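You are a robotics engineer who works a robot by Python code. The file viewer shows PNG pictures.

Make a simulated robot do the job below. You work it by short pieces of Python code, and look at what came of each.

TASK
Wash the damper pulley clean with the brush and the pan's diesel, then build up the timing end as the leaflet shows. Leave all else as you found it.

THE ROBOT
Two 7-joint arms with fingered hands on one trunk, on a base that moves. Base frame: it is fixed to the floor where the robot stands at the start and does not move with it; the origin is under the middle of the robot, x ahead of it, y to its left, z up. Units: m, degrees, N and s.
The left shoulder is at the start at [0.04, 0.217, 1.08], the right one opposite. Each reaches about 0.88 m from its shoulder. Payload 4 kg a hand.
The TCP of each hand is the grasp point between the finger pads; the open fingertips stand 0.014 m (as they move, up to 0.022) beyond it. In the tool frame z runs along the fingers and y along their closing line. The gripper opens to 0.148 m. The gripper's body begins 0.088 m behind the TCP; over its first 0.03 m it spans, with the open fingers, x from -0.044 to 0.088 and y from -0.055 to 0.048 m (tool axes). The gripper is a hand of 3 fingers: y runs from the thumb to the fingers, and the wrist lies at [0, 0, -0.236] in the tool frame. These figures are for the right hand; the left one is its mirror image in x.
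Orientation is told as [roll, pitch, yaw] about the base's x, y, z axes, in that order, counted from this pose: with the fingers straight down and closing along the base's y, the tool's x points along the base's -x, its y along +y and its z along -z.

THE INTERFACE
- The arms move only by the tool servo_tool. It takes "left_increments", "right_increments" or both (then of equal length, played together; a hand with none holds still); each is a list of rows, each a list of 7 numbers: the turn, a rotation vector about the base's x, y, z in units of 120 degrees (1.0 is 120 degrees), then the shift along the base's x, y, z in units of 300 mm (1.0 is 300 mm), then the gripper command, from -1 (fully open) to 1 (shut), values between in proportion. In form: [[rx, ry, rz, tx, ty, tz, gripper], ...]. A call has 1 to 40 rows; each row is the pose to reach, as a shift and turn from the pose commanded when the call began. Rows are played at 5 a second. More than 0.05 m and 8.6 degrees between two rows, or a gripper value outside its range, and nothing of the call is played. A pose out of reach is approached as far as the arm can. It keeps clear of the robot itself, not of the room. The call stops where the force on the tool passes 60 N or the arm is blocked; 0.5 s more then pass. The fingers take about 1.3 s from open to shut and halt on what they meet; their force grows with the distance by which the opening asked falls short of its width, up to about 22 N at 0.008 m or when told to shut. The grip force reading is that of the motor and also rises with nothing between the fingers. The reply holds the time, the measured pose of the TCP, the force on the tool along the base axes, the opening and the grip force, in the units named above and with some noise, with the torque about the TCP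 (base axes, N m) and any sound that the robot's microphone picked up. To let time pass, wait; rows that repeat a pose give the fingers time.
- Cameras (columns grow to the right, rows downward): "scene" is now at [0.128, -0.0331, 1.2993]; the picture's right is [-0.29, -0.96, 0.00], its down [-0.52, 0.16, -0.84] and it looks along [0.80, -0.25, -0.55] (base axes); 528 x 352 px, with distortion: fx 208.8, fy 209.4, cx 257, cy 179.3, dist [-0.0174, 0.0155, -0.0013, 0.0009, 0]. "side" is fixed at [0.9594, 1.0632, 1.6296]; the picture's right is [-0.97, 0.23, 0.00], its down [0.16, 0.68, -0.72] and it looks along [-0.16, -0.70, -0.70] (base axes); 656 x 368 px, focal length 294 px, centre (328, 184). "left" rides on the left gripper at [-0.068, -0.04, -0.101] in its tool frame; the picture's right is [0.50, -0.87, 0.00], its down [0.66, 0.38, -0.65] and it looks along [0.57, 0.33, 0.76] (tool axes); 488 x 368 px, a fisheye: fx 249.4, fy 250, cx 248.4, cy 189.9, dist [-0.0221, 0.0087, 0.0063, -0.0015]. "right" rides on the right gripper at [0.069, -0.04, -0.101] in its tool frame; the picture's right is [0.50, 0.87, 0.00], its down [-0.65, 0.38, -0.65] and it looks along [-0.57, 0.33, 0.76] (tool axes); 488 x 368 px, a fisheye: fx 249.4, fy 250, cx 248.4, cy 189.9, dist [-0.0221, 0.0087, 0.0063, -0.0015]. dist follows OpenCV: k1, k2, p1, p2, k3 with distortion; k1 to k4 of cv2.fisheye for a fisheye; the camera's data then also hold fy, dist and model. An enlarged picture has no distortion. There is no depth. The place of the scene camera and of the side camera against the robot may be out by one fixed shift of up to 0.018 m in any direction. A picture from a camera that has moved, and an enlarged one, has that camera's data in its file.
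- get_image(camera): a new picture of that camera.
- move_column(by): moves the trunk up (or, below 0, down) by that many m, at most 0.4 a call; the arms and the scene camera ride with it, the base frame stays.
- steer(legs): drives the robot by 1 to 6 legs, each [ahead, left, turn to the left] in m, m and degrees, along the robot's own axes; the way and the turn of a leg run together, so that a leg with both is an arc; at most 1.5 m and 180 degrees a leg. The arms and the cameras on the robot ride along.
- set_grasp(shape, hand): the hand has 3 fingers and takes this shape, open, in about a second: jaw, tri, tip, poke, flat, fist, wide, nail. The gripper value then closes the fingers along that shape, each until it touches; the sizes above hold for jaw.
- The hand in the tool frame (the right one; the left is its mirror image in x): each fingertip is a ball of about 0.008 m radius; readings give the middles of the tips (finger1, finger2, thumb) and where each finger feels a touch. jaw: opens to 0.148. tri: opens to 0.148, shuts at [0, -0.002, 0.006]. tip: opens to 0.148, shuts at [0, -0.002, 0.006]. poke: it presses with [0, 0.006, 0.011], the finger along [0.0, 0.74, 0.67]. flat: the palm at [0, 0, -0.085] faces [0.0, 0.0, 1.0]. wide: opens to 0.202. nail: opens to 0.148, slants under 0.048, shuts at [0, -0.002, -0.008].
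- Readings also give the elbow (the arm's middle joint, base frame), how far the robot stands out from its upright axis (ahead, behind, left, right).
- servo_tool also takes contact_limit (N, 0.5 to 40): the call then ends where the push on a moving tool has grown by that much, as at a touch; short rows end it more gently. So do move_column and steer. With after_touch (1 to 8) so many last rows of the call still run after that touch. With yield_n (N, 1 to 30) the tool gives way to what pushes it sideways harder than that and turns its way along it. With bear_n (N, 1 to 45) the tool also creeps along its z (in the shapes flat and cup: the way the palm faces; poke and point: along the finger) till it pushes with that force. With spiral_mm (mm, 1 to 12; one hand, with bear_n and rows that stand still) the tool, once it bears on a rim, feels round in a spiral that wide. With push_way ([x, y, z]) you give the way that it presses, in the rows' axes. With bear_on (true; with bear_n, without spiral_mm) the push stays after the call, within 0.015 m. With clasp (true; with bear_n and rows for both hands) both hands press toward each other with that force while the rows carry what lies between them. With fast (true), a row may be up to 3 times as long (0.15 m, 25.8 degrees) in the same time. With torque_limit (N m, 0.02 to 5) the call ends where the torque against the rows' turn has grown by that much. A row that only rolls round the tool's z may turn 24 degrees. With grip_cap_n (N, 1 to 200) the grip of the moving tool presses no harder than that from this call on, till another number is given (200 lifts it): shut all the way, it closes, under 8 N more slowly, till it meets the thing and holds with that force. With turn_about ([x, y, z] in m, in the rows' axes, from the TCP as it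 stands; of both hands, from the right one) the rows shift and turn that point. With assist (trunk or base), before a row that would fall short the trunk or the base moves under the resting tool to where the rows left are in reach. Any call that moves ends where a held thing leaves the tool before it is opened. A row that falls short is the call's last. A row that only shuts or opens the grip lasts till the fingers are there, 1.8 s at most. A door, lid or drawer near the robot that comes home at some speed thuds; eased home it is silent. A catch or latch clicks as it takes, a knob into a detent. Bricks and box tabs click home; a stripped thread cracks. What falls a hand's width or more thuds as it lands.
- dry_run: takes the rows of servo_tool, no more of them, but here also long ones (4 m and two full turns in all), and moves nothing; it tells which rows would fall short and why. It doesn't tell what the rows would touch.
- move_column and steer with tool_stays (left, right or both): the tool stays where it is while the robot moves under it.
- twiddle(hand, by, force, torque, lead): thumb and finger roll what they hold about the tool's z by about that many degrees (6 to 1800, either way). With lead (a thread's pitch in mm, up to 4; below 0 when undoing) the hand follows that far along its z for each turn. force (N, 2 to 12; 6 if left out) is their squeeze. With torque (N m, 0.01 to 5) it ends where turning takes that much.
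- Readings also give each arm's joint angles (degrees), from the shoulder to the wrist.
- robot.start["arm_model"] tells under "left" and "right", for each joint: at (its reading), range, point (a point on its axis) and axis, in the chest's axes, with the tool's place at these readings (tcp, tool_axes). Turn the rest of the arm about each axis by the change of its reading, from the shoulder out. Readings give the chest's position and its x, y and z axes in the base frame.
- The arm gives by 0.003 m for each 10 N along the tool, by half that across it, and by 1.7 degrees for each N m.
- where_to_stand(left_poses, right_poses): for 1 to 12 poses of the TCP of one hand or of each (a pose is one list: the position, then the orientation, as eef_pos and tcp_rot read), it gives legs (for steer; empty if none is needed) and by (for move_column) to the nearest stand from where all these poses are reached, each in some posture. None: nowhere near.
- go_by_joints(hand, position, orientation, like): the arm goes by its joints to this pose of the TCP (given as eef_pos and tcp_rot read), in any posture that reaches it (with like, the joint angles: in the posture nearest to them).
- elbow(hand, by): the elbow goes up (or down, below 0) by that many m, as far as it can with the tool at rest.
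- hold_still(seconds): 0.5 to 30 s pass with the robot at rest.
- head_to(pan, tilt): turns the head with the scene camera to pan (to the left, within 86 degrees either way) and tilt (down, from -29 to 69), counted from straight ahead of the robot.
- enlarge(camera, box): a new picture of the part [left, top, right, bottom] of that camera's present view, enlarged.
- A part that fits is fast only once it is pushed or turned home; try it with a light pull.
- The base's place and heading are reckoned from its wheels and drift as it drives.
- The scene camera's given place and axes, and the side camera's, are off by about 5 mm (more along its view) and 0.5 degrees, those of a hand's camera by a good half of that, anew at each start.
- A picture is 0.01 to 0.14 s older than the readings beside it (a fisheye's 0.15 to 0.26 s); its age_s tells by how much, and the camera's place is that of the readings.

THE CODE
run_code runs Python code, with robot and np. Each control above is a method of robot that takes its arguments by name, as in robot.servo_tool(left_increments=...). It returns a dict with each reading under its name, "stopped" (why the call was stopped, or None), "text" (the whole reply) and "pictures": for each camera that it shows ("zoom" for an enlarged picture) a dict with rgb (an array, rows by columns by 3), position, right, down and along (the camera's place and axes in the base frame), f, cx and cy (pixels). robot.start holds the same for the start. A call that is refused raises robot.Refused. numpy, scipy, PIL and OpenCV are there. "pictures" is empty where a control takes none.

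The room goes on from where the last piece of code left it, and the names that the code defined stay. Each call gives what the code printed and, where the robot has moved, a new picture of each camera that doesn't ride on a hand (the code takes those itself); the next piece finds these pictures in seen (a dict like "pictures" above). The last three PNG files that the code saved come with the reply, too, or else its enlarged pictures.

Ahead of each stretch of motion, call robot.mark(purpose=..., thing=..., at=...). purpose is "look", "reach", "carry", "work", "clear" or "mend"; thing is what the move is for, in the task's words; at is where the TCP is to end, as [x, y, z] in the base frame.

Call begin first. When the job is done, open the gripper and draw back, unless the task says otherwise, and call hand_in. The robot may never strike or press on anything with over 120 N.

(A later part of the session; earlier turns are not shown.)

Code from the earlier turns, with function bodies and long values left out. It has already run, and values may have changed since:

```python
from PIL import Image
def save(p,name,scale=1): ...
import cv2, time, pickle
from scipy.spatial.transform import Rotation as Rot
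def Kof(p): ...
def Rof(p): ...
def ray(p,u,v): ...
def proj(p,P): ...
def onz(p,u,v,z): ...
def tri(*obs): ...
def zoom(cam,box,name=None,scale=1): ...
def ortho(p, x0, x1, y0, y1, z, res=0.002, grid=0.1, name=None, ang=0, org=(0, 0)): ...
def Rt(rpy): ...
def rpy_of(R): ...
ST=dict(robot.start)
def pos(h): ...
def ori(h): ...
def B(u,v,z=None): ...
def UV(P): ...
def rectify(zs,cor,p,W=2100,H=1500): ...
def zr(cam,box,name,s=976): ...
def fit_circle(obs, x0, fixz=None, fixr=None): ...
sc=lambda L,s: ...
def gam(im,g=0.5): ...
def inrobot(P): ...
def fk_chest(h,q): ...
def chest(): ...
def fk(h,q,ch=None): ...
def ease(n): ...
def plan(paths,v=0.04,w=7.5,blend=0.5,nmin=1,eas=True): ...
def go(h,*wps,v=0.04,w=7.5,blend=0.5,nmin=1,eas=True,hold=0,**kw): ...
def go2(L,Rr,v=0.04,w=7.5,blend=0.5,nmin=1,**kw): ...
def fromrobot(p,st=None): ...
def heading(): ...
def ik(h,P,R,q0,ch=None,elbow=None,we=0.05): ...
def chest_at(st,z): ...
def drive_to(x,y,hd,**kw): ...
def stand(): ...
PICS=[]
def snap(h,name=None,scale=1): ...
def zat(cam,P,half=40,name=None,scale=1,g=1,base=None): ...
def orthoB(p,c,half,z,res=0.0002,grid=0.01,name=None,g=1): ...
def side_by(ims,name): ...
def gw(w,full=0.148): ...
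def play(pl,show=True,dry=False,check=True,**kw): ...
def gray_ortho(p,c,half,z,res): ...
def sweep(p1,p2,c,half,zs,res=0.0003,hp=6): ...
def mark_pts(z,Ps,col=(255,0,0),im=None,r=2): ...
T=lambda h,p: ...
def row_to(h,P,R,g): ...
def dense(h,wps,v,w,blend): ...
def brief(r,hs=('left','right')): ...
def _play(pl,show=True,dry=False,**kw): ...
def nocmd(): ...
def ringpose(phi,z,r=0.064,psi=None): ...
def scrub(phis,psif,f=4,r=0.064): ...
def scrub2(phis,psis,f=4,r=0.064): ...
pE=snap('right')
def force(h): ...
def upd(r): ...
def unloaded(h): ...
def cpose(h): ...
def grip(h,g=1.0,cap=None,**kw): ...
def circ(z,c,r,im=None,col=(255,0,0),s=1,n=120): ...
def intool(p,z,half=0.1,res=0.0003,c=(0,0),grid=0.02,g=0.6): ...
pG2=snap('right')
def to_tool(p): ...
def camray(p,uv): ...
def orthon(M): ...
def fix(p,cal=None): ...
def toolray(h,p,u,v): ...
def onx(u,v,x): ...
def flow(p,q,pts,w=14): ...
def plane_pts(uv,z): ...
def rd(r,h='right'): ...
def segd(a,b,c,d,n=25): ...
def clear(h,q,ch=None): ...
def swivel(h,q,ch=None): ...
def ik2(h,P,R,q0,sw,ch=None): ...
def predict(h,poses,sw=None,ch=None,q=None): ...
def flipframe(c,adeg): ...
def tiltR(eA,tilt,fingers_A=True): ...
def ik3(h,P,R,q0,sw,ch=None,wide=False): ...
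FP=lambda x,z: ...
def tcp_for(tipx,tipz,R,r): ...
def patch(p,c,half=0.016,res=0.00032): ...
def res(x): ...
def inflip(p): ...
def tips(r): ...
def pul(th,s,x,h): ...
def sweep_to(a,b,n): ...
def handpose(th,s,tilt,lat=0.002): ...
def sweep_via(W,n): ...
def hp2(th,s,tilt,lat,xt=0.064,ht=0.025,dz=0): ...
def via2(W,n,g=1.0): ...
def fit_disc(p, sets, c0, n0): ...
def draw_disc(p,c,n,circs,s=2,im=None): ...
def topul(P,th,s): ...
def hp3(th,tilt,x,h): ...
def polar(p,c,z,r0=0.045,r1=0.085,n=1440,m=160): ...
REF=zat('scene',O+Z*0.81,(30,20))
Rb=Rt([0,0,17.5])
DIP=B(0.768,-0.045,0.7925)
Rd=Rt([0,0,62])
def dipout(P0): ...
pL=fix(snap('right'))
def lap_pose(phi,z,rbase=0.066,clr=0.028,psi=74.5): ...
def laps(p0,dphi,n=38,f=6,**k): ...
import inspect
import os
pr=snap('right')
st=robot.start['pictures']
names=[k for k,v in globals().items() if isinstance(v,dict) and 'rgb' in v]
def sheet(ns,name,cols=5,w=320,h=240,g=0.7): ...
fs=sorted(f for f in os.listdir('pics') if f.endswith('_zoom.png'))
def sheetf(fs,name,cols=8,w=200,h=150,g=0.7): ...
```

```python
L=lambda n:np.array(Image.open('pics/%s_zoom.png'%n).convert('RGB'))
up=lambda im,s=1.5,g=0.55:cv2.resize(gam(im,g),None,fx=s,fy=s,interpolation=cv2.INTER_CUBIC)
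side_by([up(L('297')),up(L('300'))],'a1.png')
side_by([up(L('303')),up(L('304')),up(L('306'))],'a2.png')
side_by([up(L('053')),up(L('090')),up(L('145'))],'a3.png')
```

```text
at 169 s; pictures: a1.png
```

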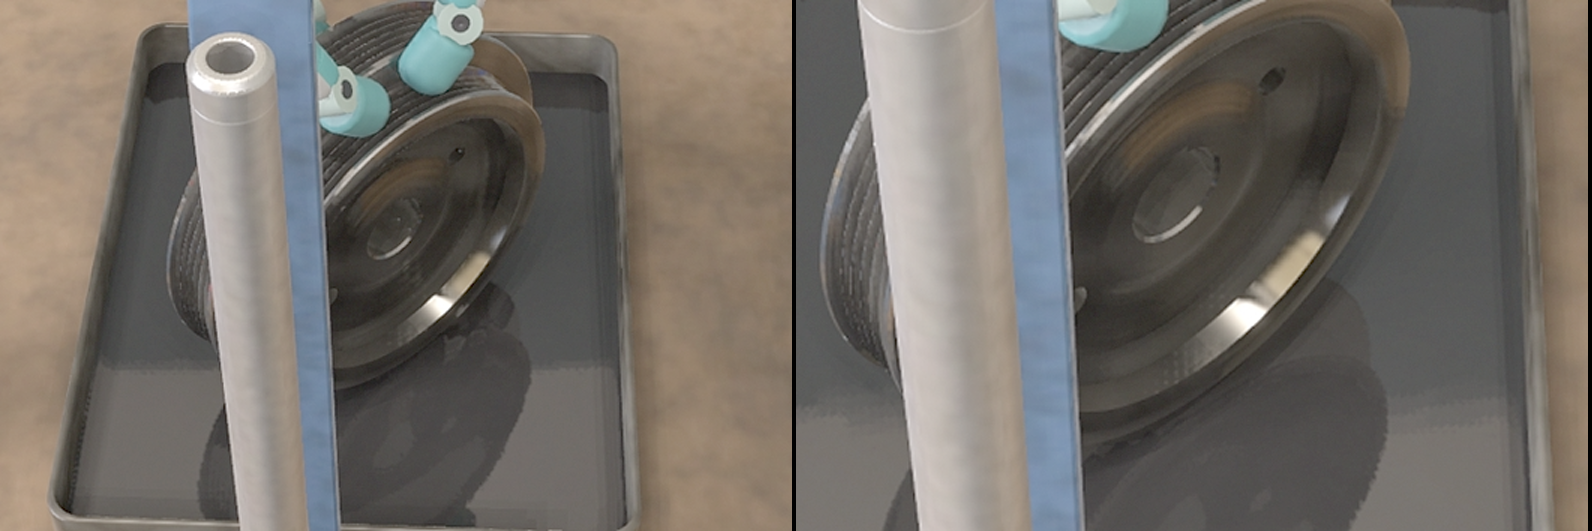

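View /workdir/runs/start0/a2.png

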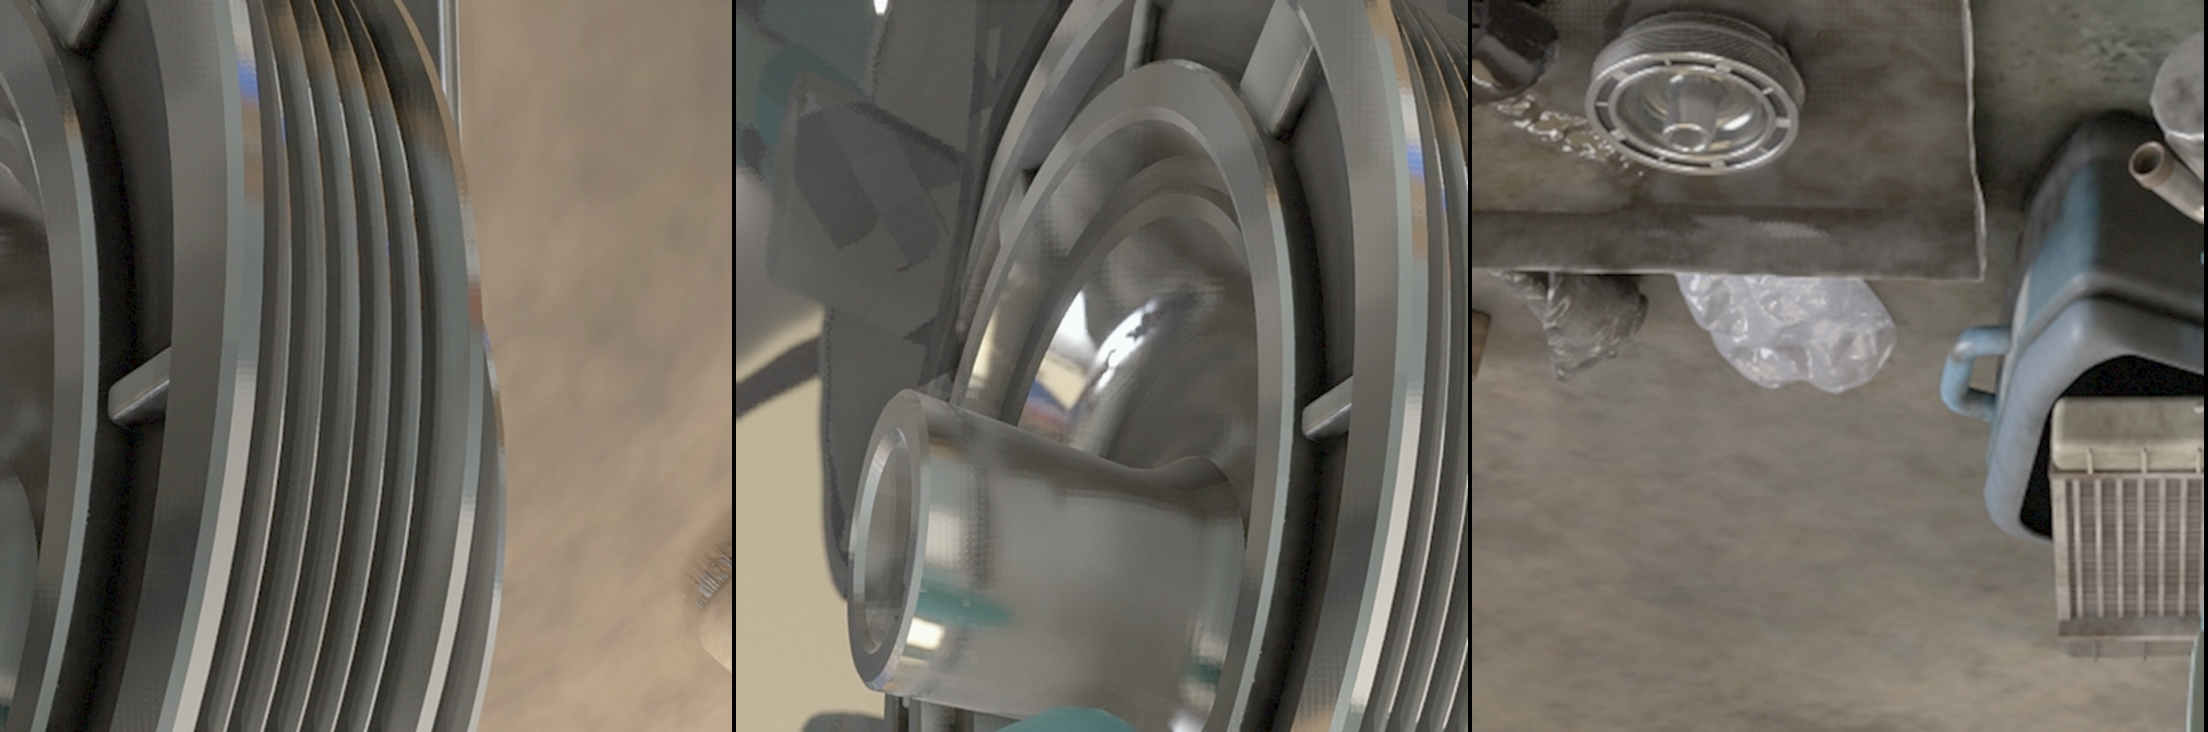

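View /workdir/runs/start0/a3.png

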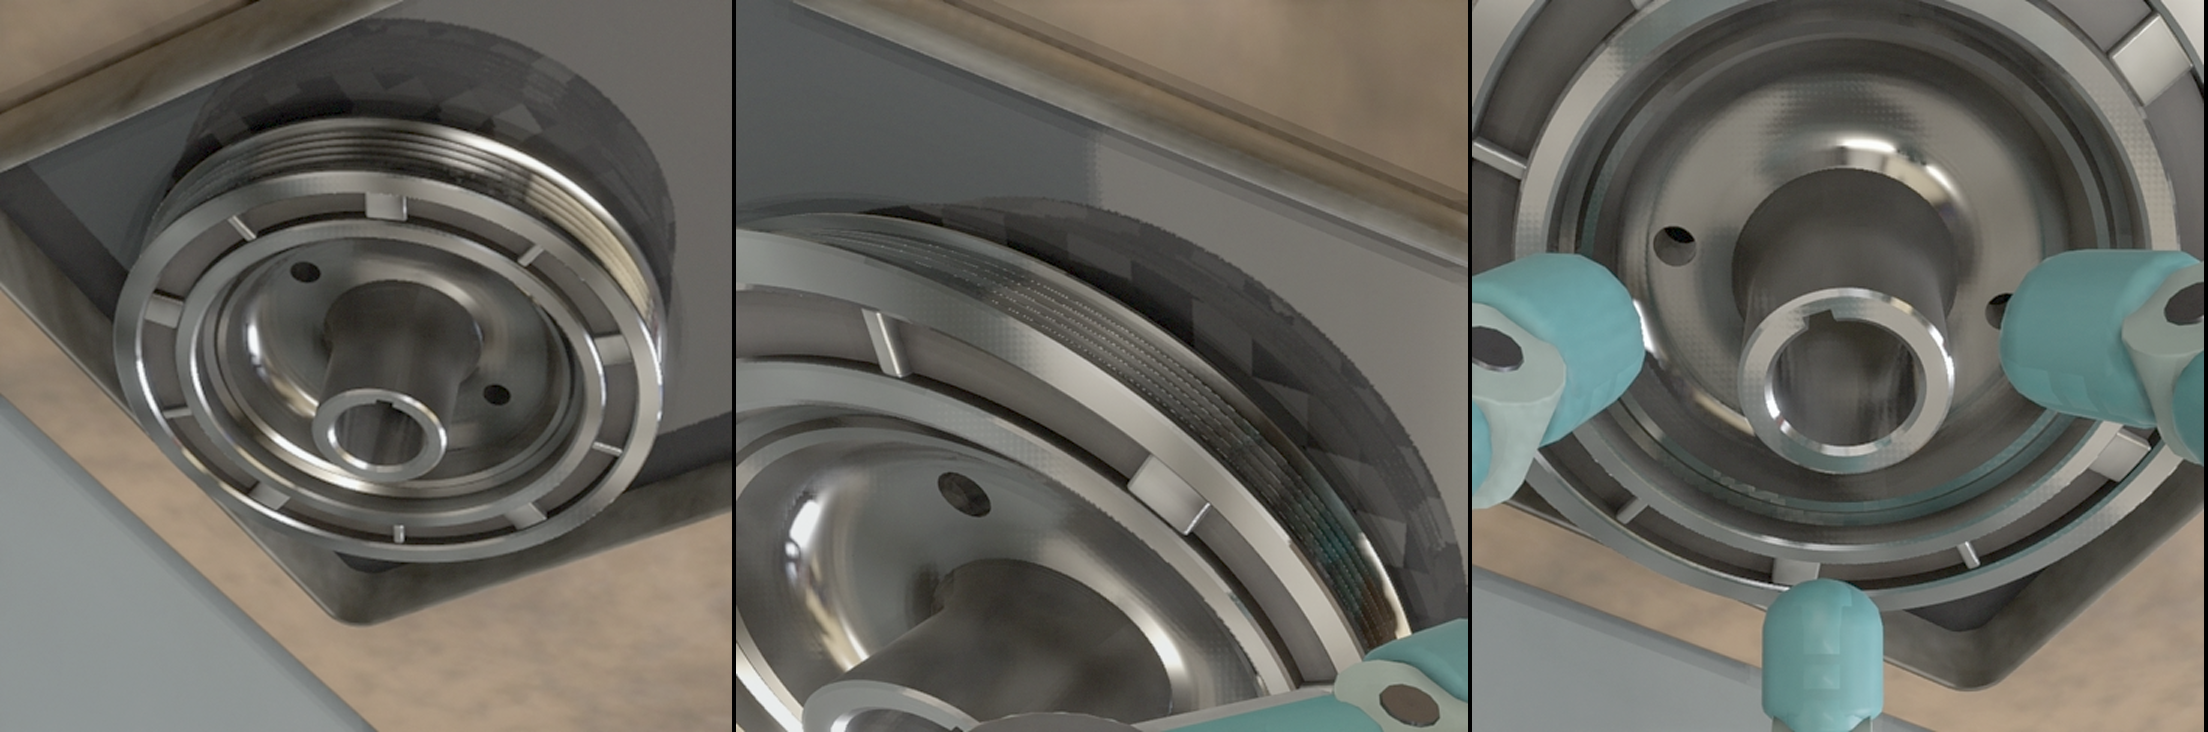

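```python
ims=[up(L(n),1.2,0.6) for n in ('017','206')]
ims2=[up(L(n),1.2,0.6) for n in ('121','364')]
Image.fromarray(np.concatenate([np.concatenate(ims,1),np.concatenate(ims2,1)],0)).save('b1.png')
ims=[up(L(n),1.4,0.6) for n in ('051','115')]
ims2=[up(L(n),1.4,0.6) for n in ('327','016')]
Image.fromarray(np.concatenate([np.concatenate(ims,1),np.concatenate(ims2,1)],0)).save('b2.png')
```

```text
at 169 s; pictures: b1.png, b2.png
```

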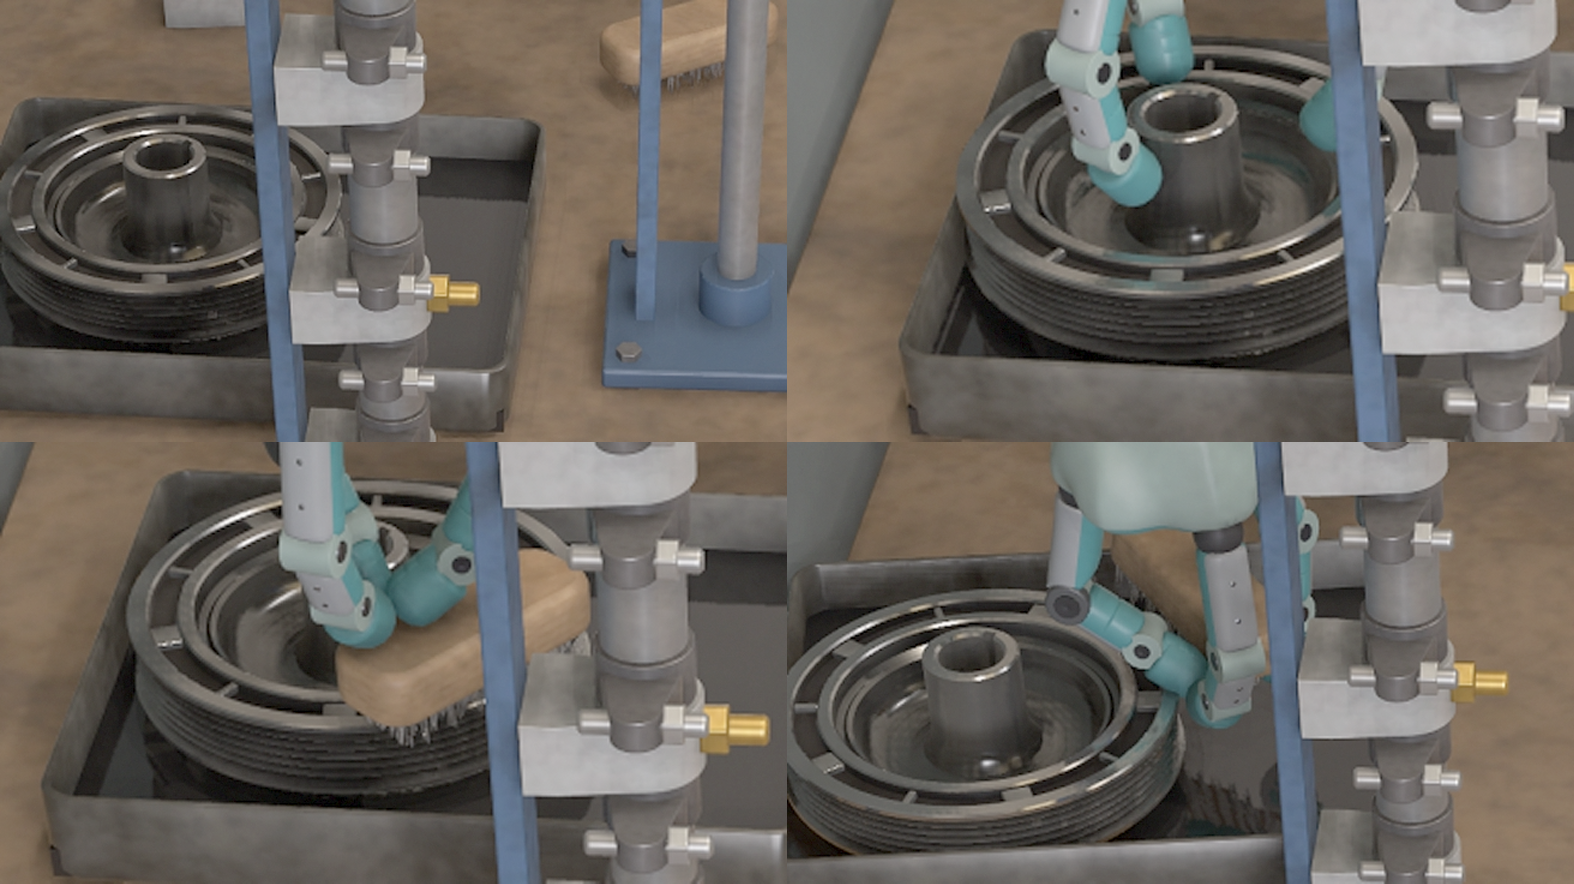

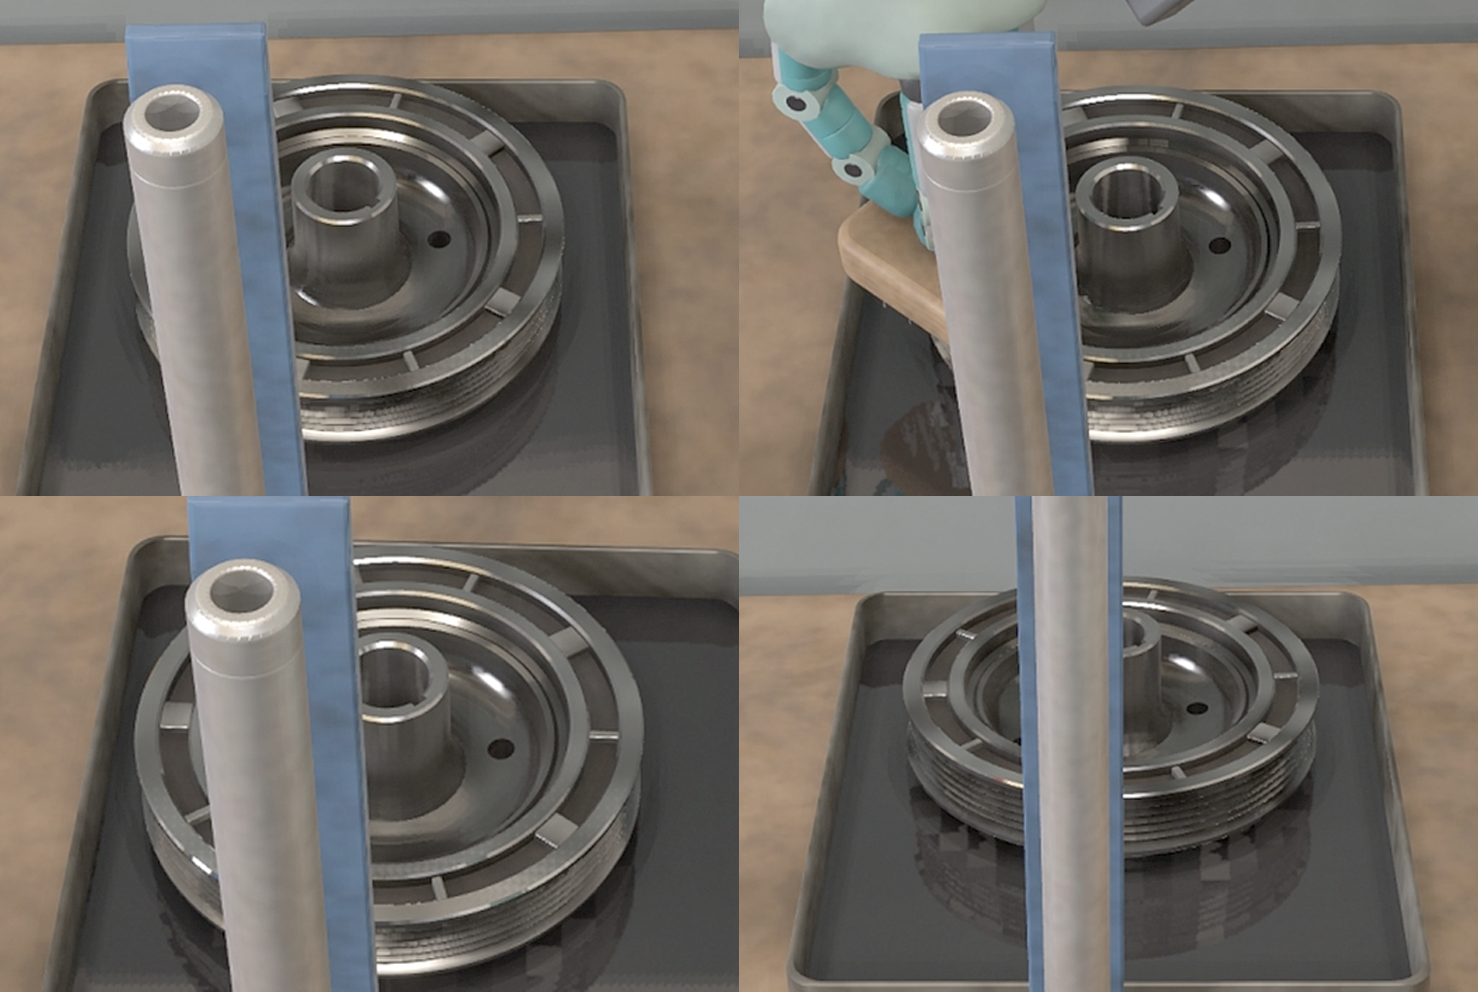

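```python
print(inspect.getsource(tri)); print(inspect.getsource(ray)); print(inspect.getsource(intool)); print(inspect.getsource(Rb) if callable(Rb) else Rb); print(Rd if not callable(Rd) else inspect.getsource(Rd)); print(DIP); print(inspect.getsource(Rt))
pf=fix(pr)
from scipy.optimize import least_squares
img=np.array([[405,95],[680,70],[668,445],[520,485]])/2.0
mod=np.array([[0.045,0.017,0],[0.045,-0.017,0],[-0.045,-0.017,0],[-0.045,0.017,0]])
best=[]
for s in (1,-1):
  for t in range(20):
    x0=np.r_[pos('right')+[0,0,0.03],np.random.randn(3)*0.3+[0,0,np.random.rand()*6.28]]
    f=lambda x:(proj(pf,x[:3]+Rot.from_rotvec(x[3:]).apply(mod*[1,s,1]))-img).ravel()
    r=least_squares(f,x0); best.append((r.cost,s,r.x))
best.sort(key=lambda a:a[0])
for c,s,x in best[:1]+best[10:11]+best[20:21]:
    R=Rot.from_rotvec(x[3:]).as_matrix()
    print(round(c,1),s,UV(x[:3]),'axis',R[:,0].round(2),'normal',R[:,2].round(2),'tool',(ori('right').T@(x[:3]-pos('right'))).round(3),(ori('right').T@R).round(2).T)
```

```text
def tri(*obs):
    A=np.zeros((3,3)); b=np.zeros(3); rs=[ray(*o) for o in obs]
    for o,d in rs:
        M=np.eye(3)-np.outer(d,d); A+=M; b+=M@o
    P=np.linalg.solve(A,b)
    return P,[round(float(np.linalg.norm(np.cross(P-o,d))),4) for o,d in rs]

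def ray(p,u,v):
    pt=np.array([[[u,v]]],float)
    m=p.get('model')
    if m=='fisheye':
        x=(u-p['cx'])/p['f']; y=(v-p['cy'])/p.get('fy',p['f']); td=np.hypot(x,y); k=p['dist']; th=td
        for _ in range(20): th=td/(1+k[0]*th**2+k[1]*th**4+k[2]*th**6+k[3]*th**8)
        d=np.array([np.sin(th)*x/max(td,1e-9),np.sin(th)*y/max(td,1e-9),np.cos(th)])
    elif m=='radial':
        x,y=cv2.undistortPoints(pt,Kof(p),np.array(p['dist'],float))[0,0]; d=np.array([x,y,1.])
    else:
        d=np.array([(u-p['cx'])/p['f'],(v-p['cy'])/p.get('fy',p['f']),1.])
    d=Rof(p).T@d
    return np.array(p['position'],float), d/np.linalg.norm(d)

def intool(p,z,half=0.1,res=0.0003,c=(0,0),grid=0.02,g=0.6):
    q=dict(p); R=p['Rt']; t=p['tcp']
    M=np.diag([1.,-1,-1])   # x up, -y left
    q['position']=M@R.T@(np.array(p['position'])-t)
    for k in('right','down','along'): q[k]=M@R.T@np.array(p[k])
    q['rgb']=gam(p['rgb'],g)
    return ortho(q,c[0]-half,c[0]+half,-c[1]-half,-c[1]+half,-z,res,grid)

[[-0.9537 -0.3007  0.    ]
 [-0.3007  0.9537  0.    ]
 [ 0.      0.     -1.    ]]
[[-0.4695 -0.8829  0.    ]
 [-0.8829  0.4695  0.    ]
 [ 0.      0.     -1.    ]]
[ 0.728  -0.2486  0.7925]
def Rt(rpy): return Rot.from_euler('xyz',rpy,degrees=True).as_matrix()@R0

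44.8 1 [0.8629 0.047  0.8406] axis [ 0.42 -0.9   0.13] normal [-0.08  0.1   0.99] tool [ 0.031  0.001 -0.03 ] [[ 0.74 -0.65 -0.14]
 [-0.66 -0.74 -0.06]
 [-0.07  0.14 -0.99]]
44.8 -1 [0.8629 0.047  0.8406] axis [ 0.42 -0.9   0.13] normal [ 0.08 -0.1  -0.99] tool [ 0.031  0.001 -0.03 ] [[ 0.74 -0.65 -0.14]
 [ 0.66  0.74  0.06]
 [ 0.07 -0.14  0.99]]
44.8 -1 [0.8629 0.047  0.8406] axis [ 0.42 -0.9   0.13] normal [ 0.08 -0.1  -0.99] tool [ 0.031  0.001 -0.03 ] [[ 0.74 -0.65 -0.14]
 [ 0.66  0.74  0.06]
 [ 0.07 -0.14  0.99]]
at 169 s; pictures: none, as the robot has not moved
```

```python
zs=zat('side',B(0.955,0.06,0.81),(20,14))
ims=[up(L('017'),1.25,0.5),up(L('206'),1.25,0.5)]
ims2=[up(L('121'),1.25,0.5),up(zs['rgb'],1.25,0.5)]
H=max(i.shape[0] for i in ims+ims2); W=max(i.shape[1] for i in ims+ims2)
pad=lambda i:np.pad(i,((0,H-i.shape[0]),(0,W-i.shape[1]),(0,0)))
Image.fromarray(np.concatenate([np.concatenate([pad(i) for i in ims],1),np.concatenate([pad(i) for i in ims2],1)],0)).save('b1.png')
ims=[up(x['rgb'],1.6,0.5) for x in (pE,pG2,pL,pr)]
Image.fromarray(np.concatenate([np.concatenate(ims[:2],1),np.concatenate(ims[2:],1)],0)).save('b2.png')
```

```text
at 169 s; pictures: b1.png, b2.png
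```

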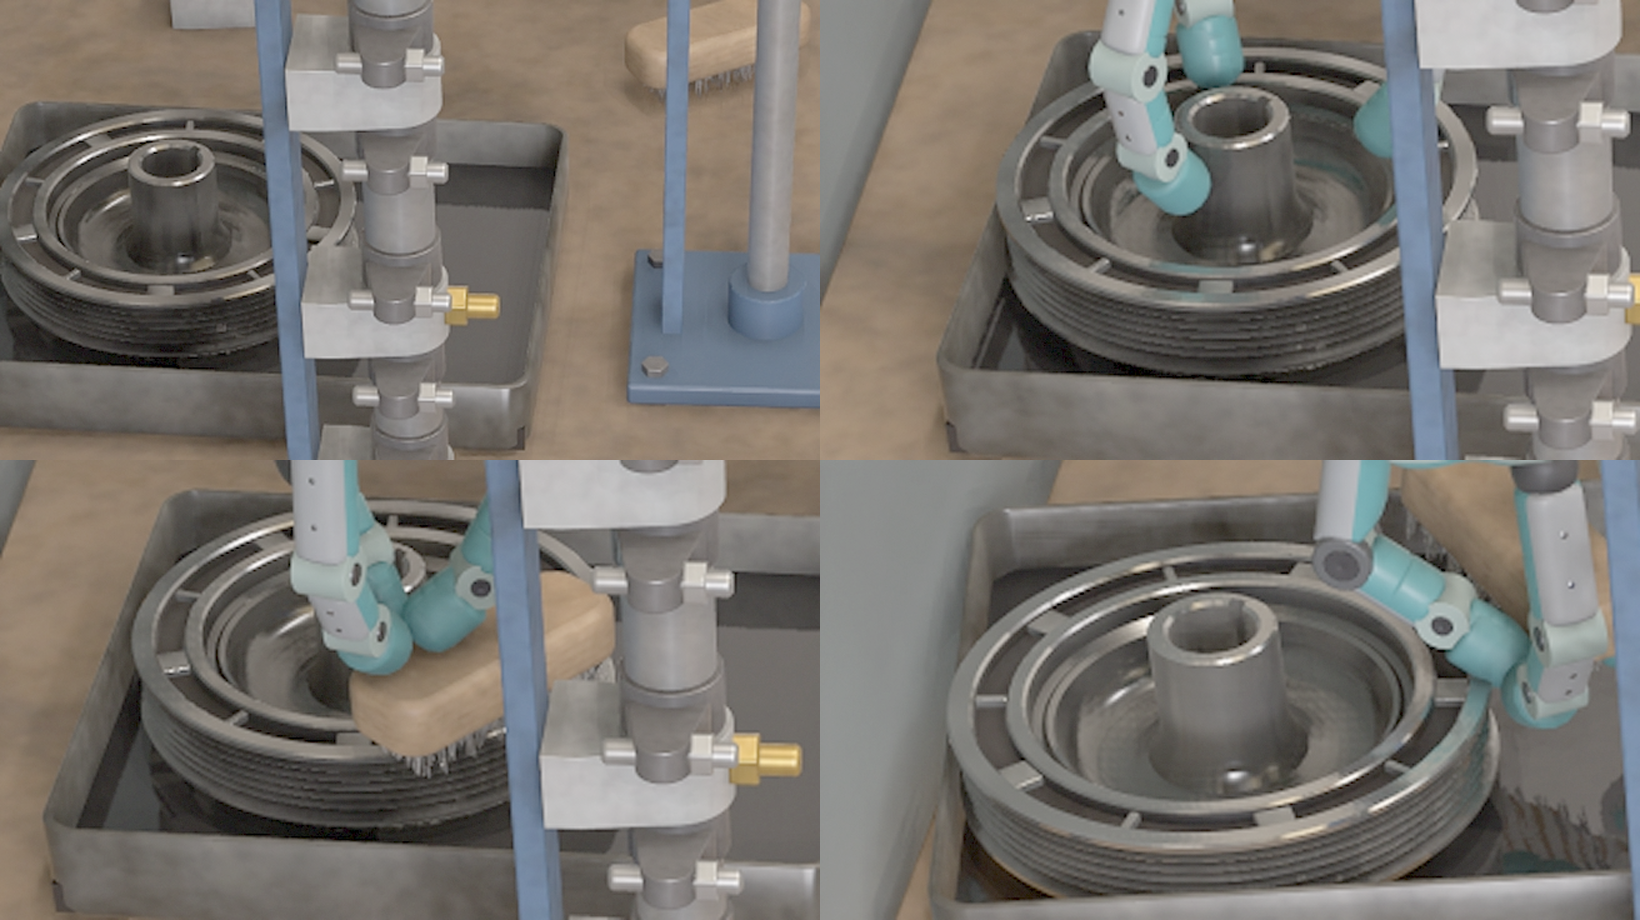

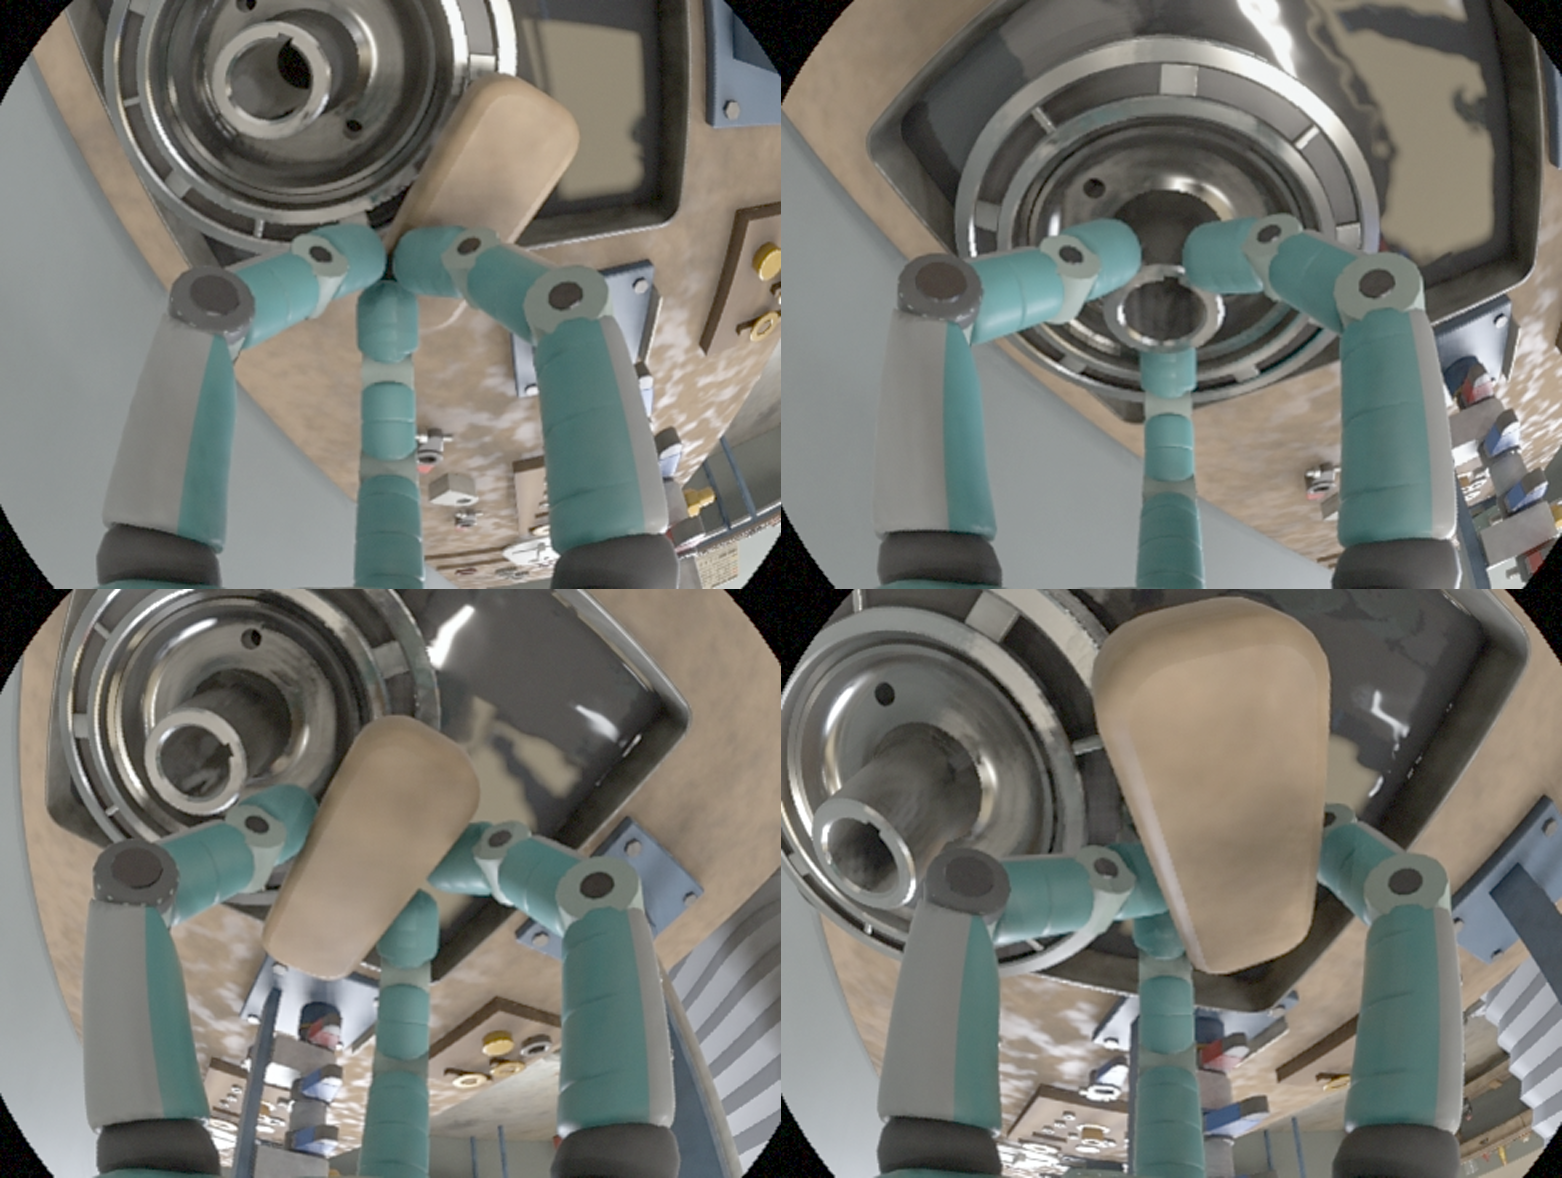

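```python
nocmd()
P0,R0_=cpose('right')
tgt=B(0.832,0.055,0.818)
robot.mark(purpose='mend',thing='brush',at=list(tgt))
r=go('right',(tgt,R0_,1.0),v=0.015)
print(ST['right_fingertips'])
pm=snap('right','b1.png',1.5)
zs=zat('side',B(0.88,0.05,0.82),(30,20),'b2.png',1.3,g=0.6)
zc_=zat('scene',B(0.88,0.05,0.82),(36,24),'b3.png',1.5,g=0.6)
```

```text
t=170.8 stop=None
 right uvz=[0.832  0.0533 0.8199] rot=[2.6, 0.6, 73.4] F=[0.1, 0.8, -0.6] T=[0.0, 0.03, 0.0] w=0.0327 gf=13.8 el=[ 0.74 -0.19  1.15]
   touch=[[0.0206, 0.014, 0.0065], [-0.0057, 0.0031, 0.0005], [0.0041, -0.0072, -0.0003]]
  stops so far: 1, the hardest at 67 N
[[0.0238, 0.0181, 0.0074], [-0.0111, -0.0011, 0.0], [0.0004, -0.0118, -0.0011]]
at 171 s; pictures: scene, side, b1.png, b2.png, b3.png
```

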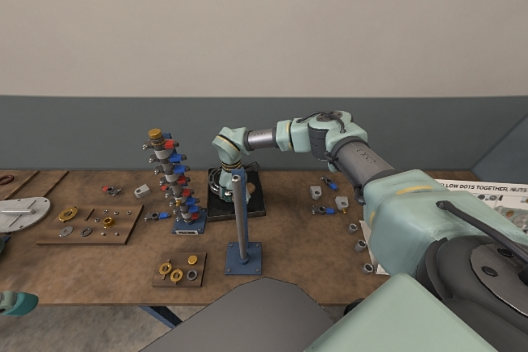

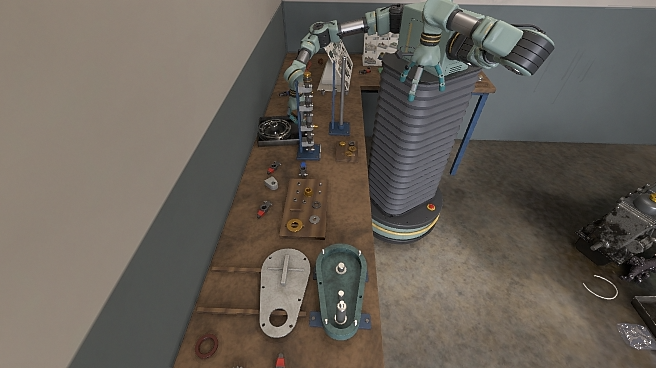

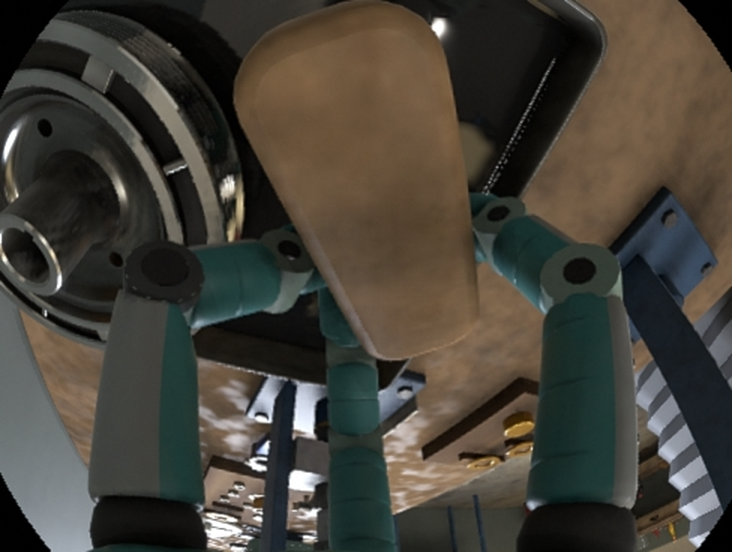

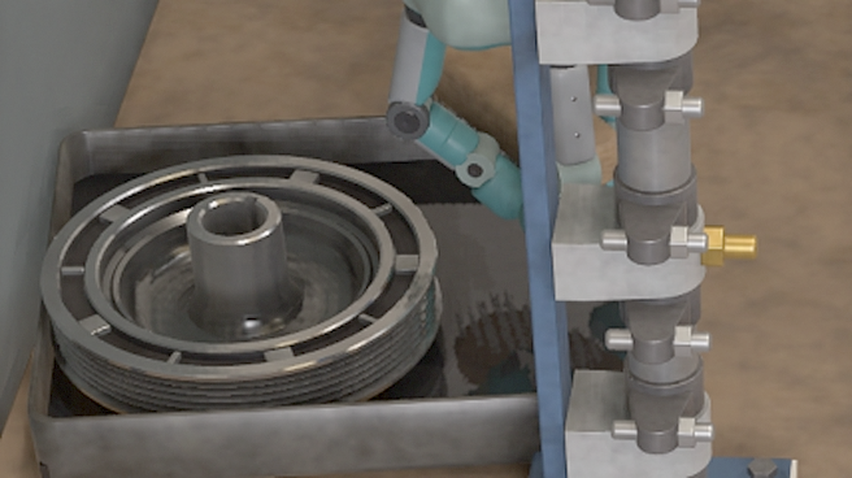

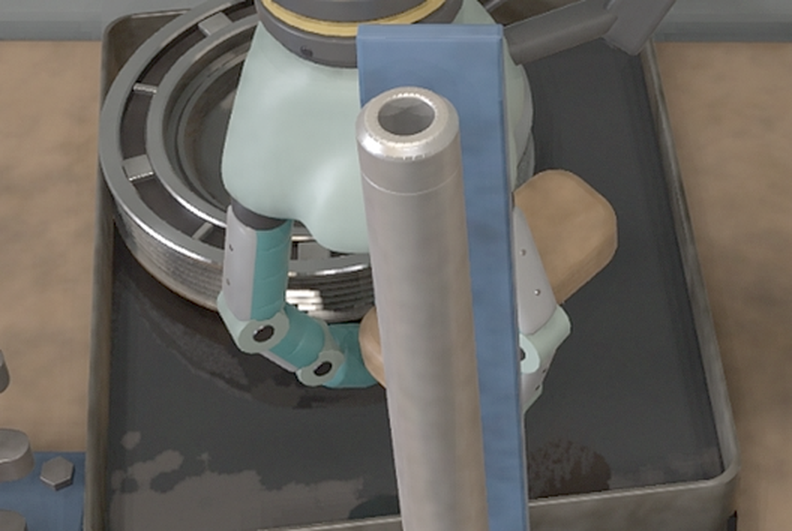

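```python
from scipy.spatial import ConvexHull
def rbox(L=0.09,W=0.036,H=0.018,rc=0.011,re=0.004):
    pts=[]
    for sx,sy,a0 in((1,1,0),(-1,1,90),(-1,-1,180),(1,-1,270)):
        for a in np.radians(np.linspace(a0,a0+90,7)):
            for b in np.radians([0,30,60,90]):
                rr=rc-re+re*np.cos(b)
                for s in(1,-1):
                    pts.append([sx*(L/2-rc)+rr*np.cos(a),sy*(W/2-rc)+rr*np.sin(a),s*(H/2-re+re*np.sin(b))])
    return np.array(pts)
def silres(p,M,pts):
    # signed angular distance of picked points to the model's outline (pinhole about the mean ray)
    o=np.array(p['position'],float); D=np.array([ray(p,*q)[1] for q in pts]); c=(M.mean(0)-o); dist=np.linalg.norm(c); c/=dist
    e1=np.cross(c,[0.3,0.5,0.8]); e1/=np.linalg.norm(e1); e2=np.cross(c,e1)
    pj=lambda V:np.stack([V@e1/(V@c),V@e2/(V@c)],1)
    h=ConvexHull(pj(M-o)); return (pj(D)@h.equations[:,:2].T+h.equations[:,2]).max(1)*dist
ptsR=np.array([(236,95),(245,55),(280,25),(330,7),(375,1),(420,13),(442,45),(456,110),(470,200),(479,310),(470,340),(430,355),(390,360),(370,345),(330,275),(290,210),(250,140)])/1.5
ptsS=np.array([(515,190),(545,172),(572,174),(605,200),(617,235),(610,258),(570,298),(362,335),(368,315),(366,360),(383,385)])/1.5
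pmf=fix(pm); Mb=rbox()
def f(x):
    M=x[:3]+Rot.from_rotvec(x[3:6]).apply(Mb)
    return np.r_[silres(pmf,M,ptsR),0.5*silres(zc_,M+x[6:9],ptsS),0.1*x[6:9]]*1000
sol=[]
for t in range(12):
    x0=np.r_[pos('right')+[0,-0.03,0.025],(Rot.from_euler('z',-60,degrees=True)*Rot.from_rotvec(np.random.randn(3)*0.3)).as_rotvec(),0,0,0]
    r=least_squares(f,x0,x_scale=[.01]*3+[.3]*3+[.01]*3); sol.append((r.cost,r.x))
sol.sort(key=lambda a:a[0])
for c,x in sol[::3]:
    R=Rot.from_rotvec(x[3:6]).as_matrix()
    print(round(c,1),UV(x[:3]),'axis',R[:,0].round(2),'normal',R[:,2].round(2),'tool',(ori('right').T@(x[:3]-pos('right'))).round(3),x[6:].round(3))
```

```text
8.8 [0.8441 0.0202 0.8453] axis [ 0.52 -0.85  0.08] normal [-0.26 -0.06  0.96] tool [ 0.033 -0.012 -0.026] [-0.008 -0.004  0.013]
8.8 [0.8441 0.0202 0.8453] axis [ 0.52 -0.85  0.08] normal [-0.26 -0.06  0.96] tool [ 0.033 -0.012 -0.026] [-0.008 -0.004  0.013]
8.8 [0.8441 0.0204 0.8455] axis [ 0.49 -0.87  0.09] normal [0.06 0.13 0.99] tool [ 0.033 -0.012 -0.026] [-0.008 -0.004  0.013]
8.8 [0.8441 0.0204 0.8455] axis [ 0.49 -0.87  0.09] normal [0.06 0.13 0.99] tool [ 0.033 -0.012 -0.026] [-0.008 -0.004  0.013]
at 171 s; pictures: none, as the robot has not moved
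```

```python
import json
print(open('pics/017_zoom.json').read()[:600] if os.path.exists('pics/017_zoom.json') else 'nojson')
def LP(n):
    d=json.load(open('pics/%s_zoom.json'%n)); d['rgb']=L(n); return d
try:
    ims=[]
    for n,c in(('017',(0.895,-0.02)),('206',(0.895,-0.02)),('121',(0.895,-0.02))):
        ims.append(orthoB(LP(n),c,0.11,0.822,res=0.0005,grid=None,g=0.6))
    ims.append(orthoB(zs,(0.955,0.07),0.11,0.822,res=0.0005,grid=None,g=0.6))
    side_by(ims,'b1.png')
except Exception as e: print(repr(e))
```

```text
{"position": [0.9594, 1.0632, 1.6296], "right": [-0.9739, 0.2271, 0.0], "down": [0.1587, 0.6806, -0.7152], "along": [-0.1625, -0.6965, -0.6989], "f": 2704.4, "cx": 493.6, "cy": 772.8, "age_s": 0.053}
at 171 s; pictures: b1.png
```

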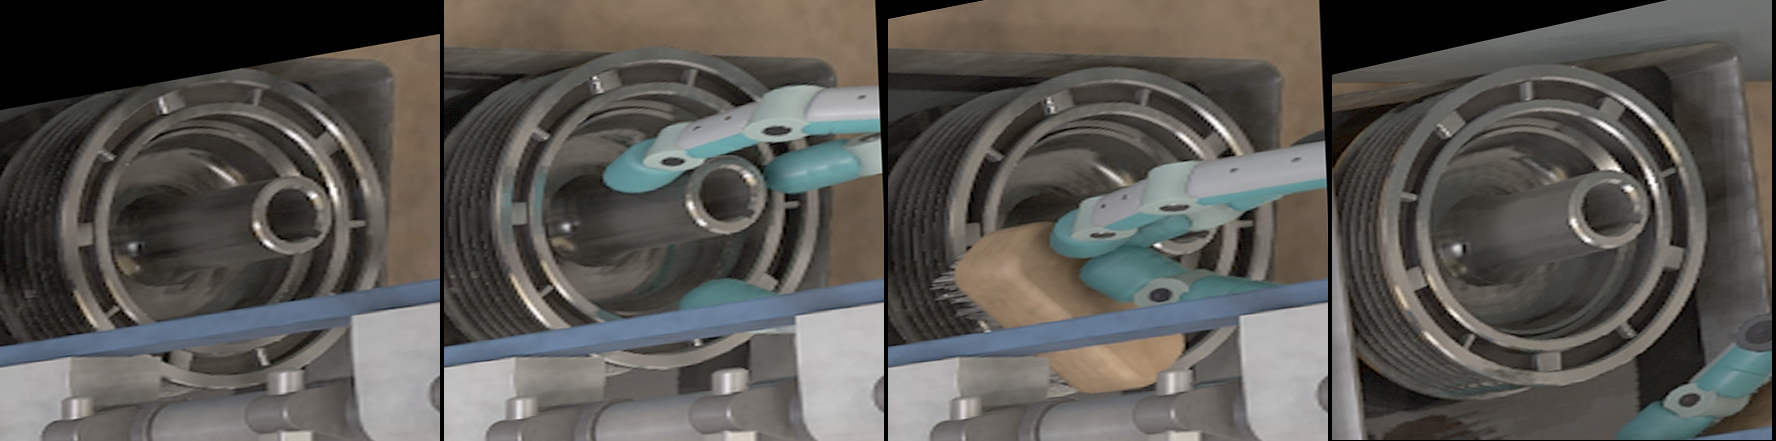

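```python
a=orthoB(pmf,(0.9,0.03),0.16,0.797,res=0.0005,grid=0.02,g=0.55)
b=orthoB(fix(pr),(0.9,0.03),0.16,0.797,res=0.0005,grid=0.02,g=0.55)
side_by([a,b],'b1.png')
```

```text
at 171 s; pictures: b1.png
```

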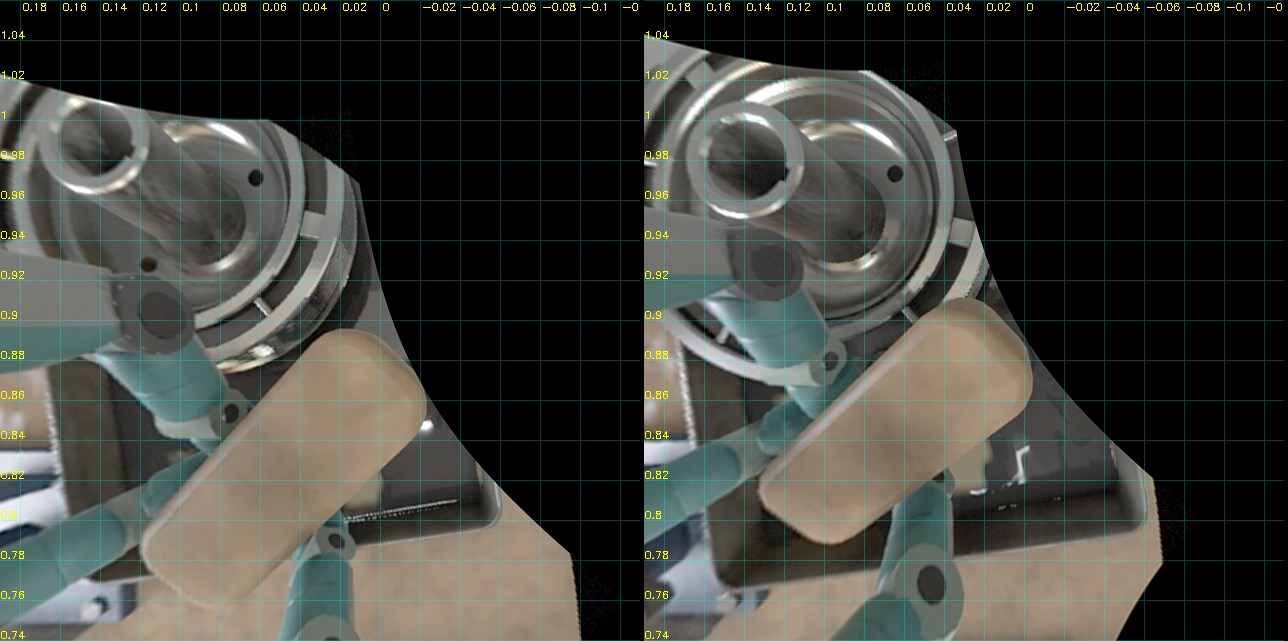

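```python
P0,R0_=cpose('right')
ax=np.array([0.51,-0.86,0]); side_=np.cross([0,0,1],ax)
Rl=Rot.from_rotvec(np.radians(12)*side_/np.linalg.norm(side_)).as_matrix()@R0_
Rl=Rot.from_euler('z',-25,degrees=True).as_matrix()@Rl
print('far end dir',(Rl@R0_.T@np.array([0.51,-0.86,0.08])).round(2))
off=Rl@np.array([0.033,-0.012,-0.026])
tgt=B(0.672,-0.205,0)-off; tgt[2]=0.786
W=[(B(0.81,0.0,0.845),R0_),(B(0.72,-0.15,0.84),Rl),(tgt+[0,0,0.025],Rl),(tgt,Rl)]
q=predict('right',W)
robot.mark(purpose='mend',thing='brush',at=list(tgt))
r=go('right',*[(p,R,1.0) for p,R in W],v=0.025,w=5)
pm=snap('right','b1.png',1.5)
zc_=zat('scene',tgt,(30,20),'b2.png',1.5,g=0.7)
zs=zat('side',tgt,(24,16),'b3.png',1.3,g=0.7)
```

```text
far end dir [ 0.1  -0.99 -0.13]
[ 0.81  -0.     0.845] q [  80.   44. -100.   89. -121.   88.   54.] err 0.000 sw 9 el [ 0.74 -0.25  1.16] (np.float64(0.073), 'wrist-strip')
[ 0.72 -0.15  0.84] q [  52.   76.  -75.  117. -119.   77.   76.] err 0.000 sw 9 el [ 0.65 -0.45  1.15] (np.float64(0.02), 'elbow-leafL')
[ 0.673  -0.1656  0.811 ] q [  24.   77.  -53.  123. -128.   76.   80.] err 0.000 sw 9 el [ 0.62 -0.47  1.13] (np.float64(0.016), 'elbow-leafL')
[ 0.673  -0.1656  0.786 ] q [  21.   74.  -52.  121. -130.   75.   79.] err 0.000 sw 9 el [ 0.62 -0.46  1.11] (np.float64(0.008), 'elbow-leafL')
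t=175.1 stop=None
 right uvz=[ 0.6743 -0.1672  0.7846] rot=[11.4, -7.5, 47.8] F=[0.0, 0.0, -1.0] T=[0.02, 0.0, 0.02] w=0.0314 gf=14.2 el=[ 0.65 -0.45  1.16]
   touch=[[0.0201, 0.0134, 0.0078], [-0.0067, 0.0031, 0.0019], [0.0038, -0.0089, 0.0002]]
  stops so far: 1, the hardest at 67 N
at 175 s; pictures: scene, side, b1.png, b2.png, b3.png
```

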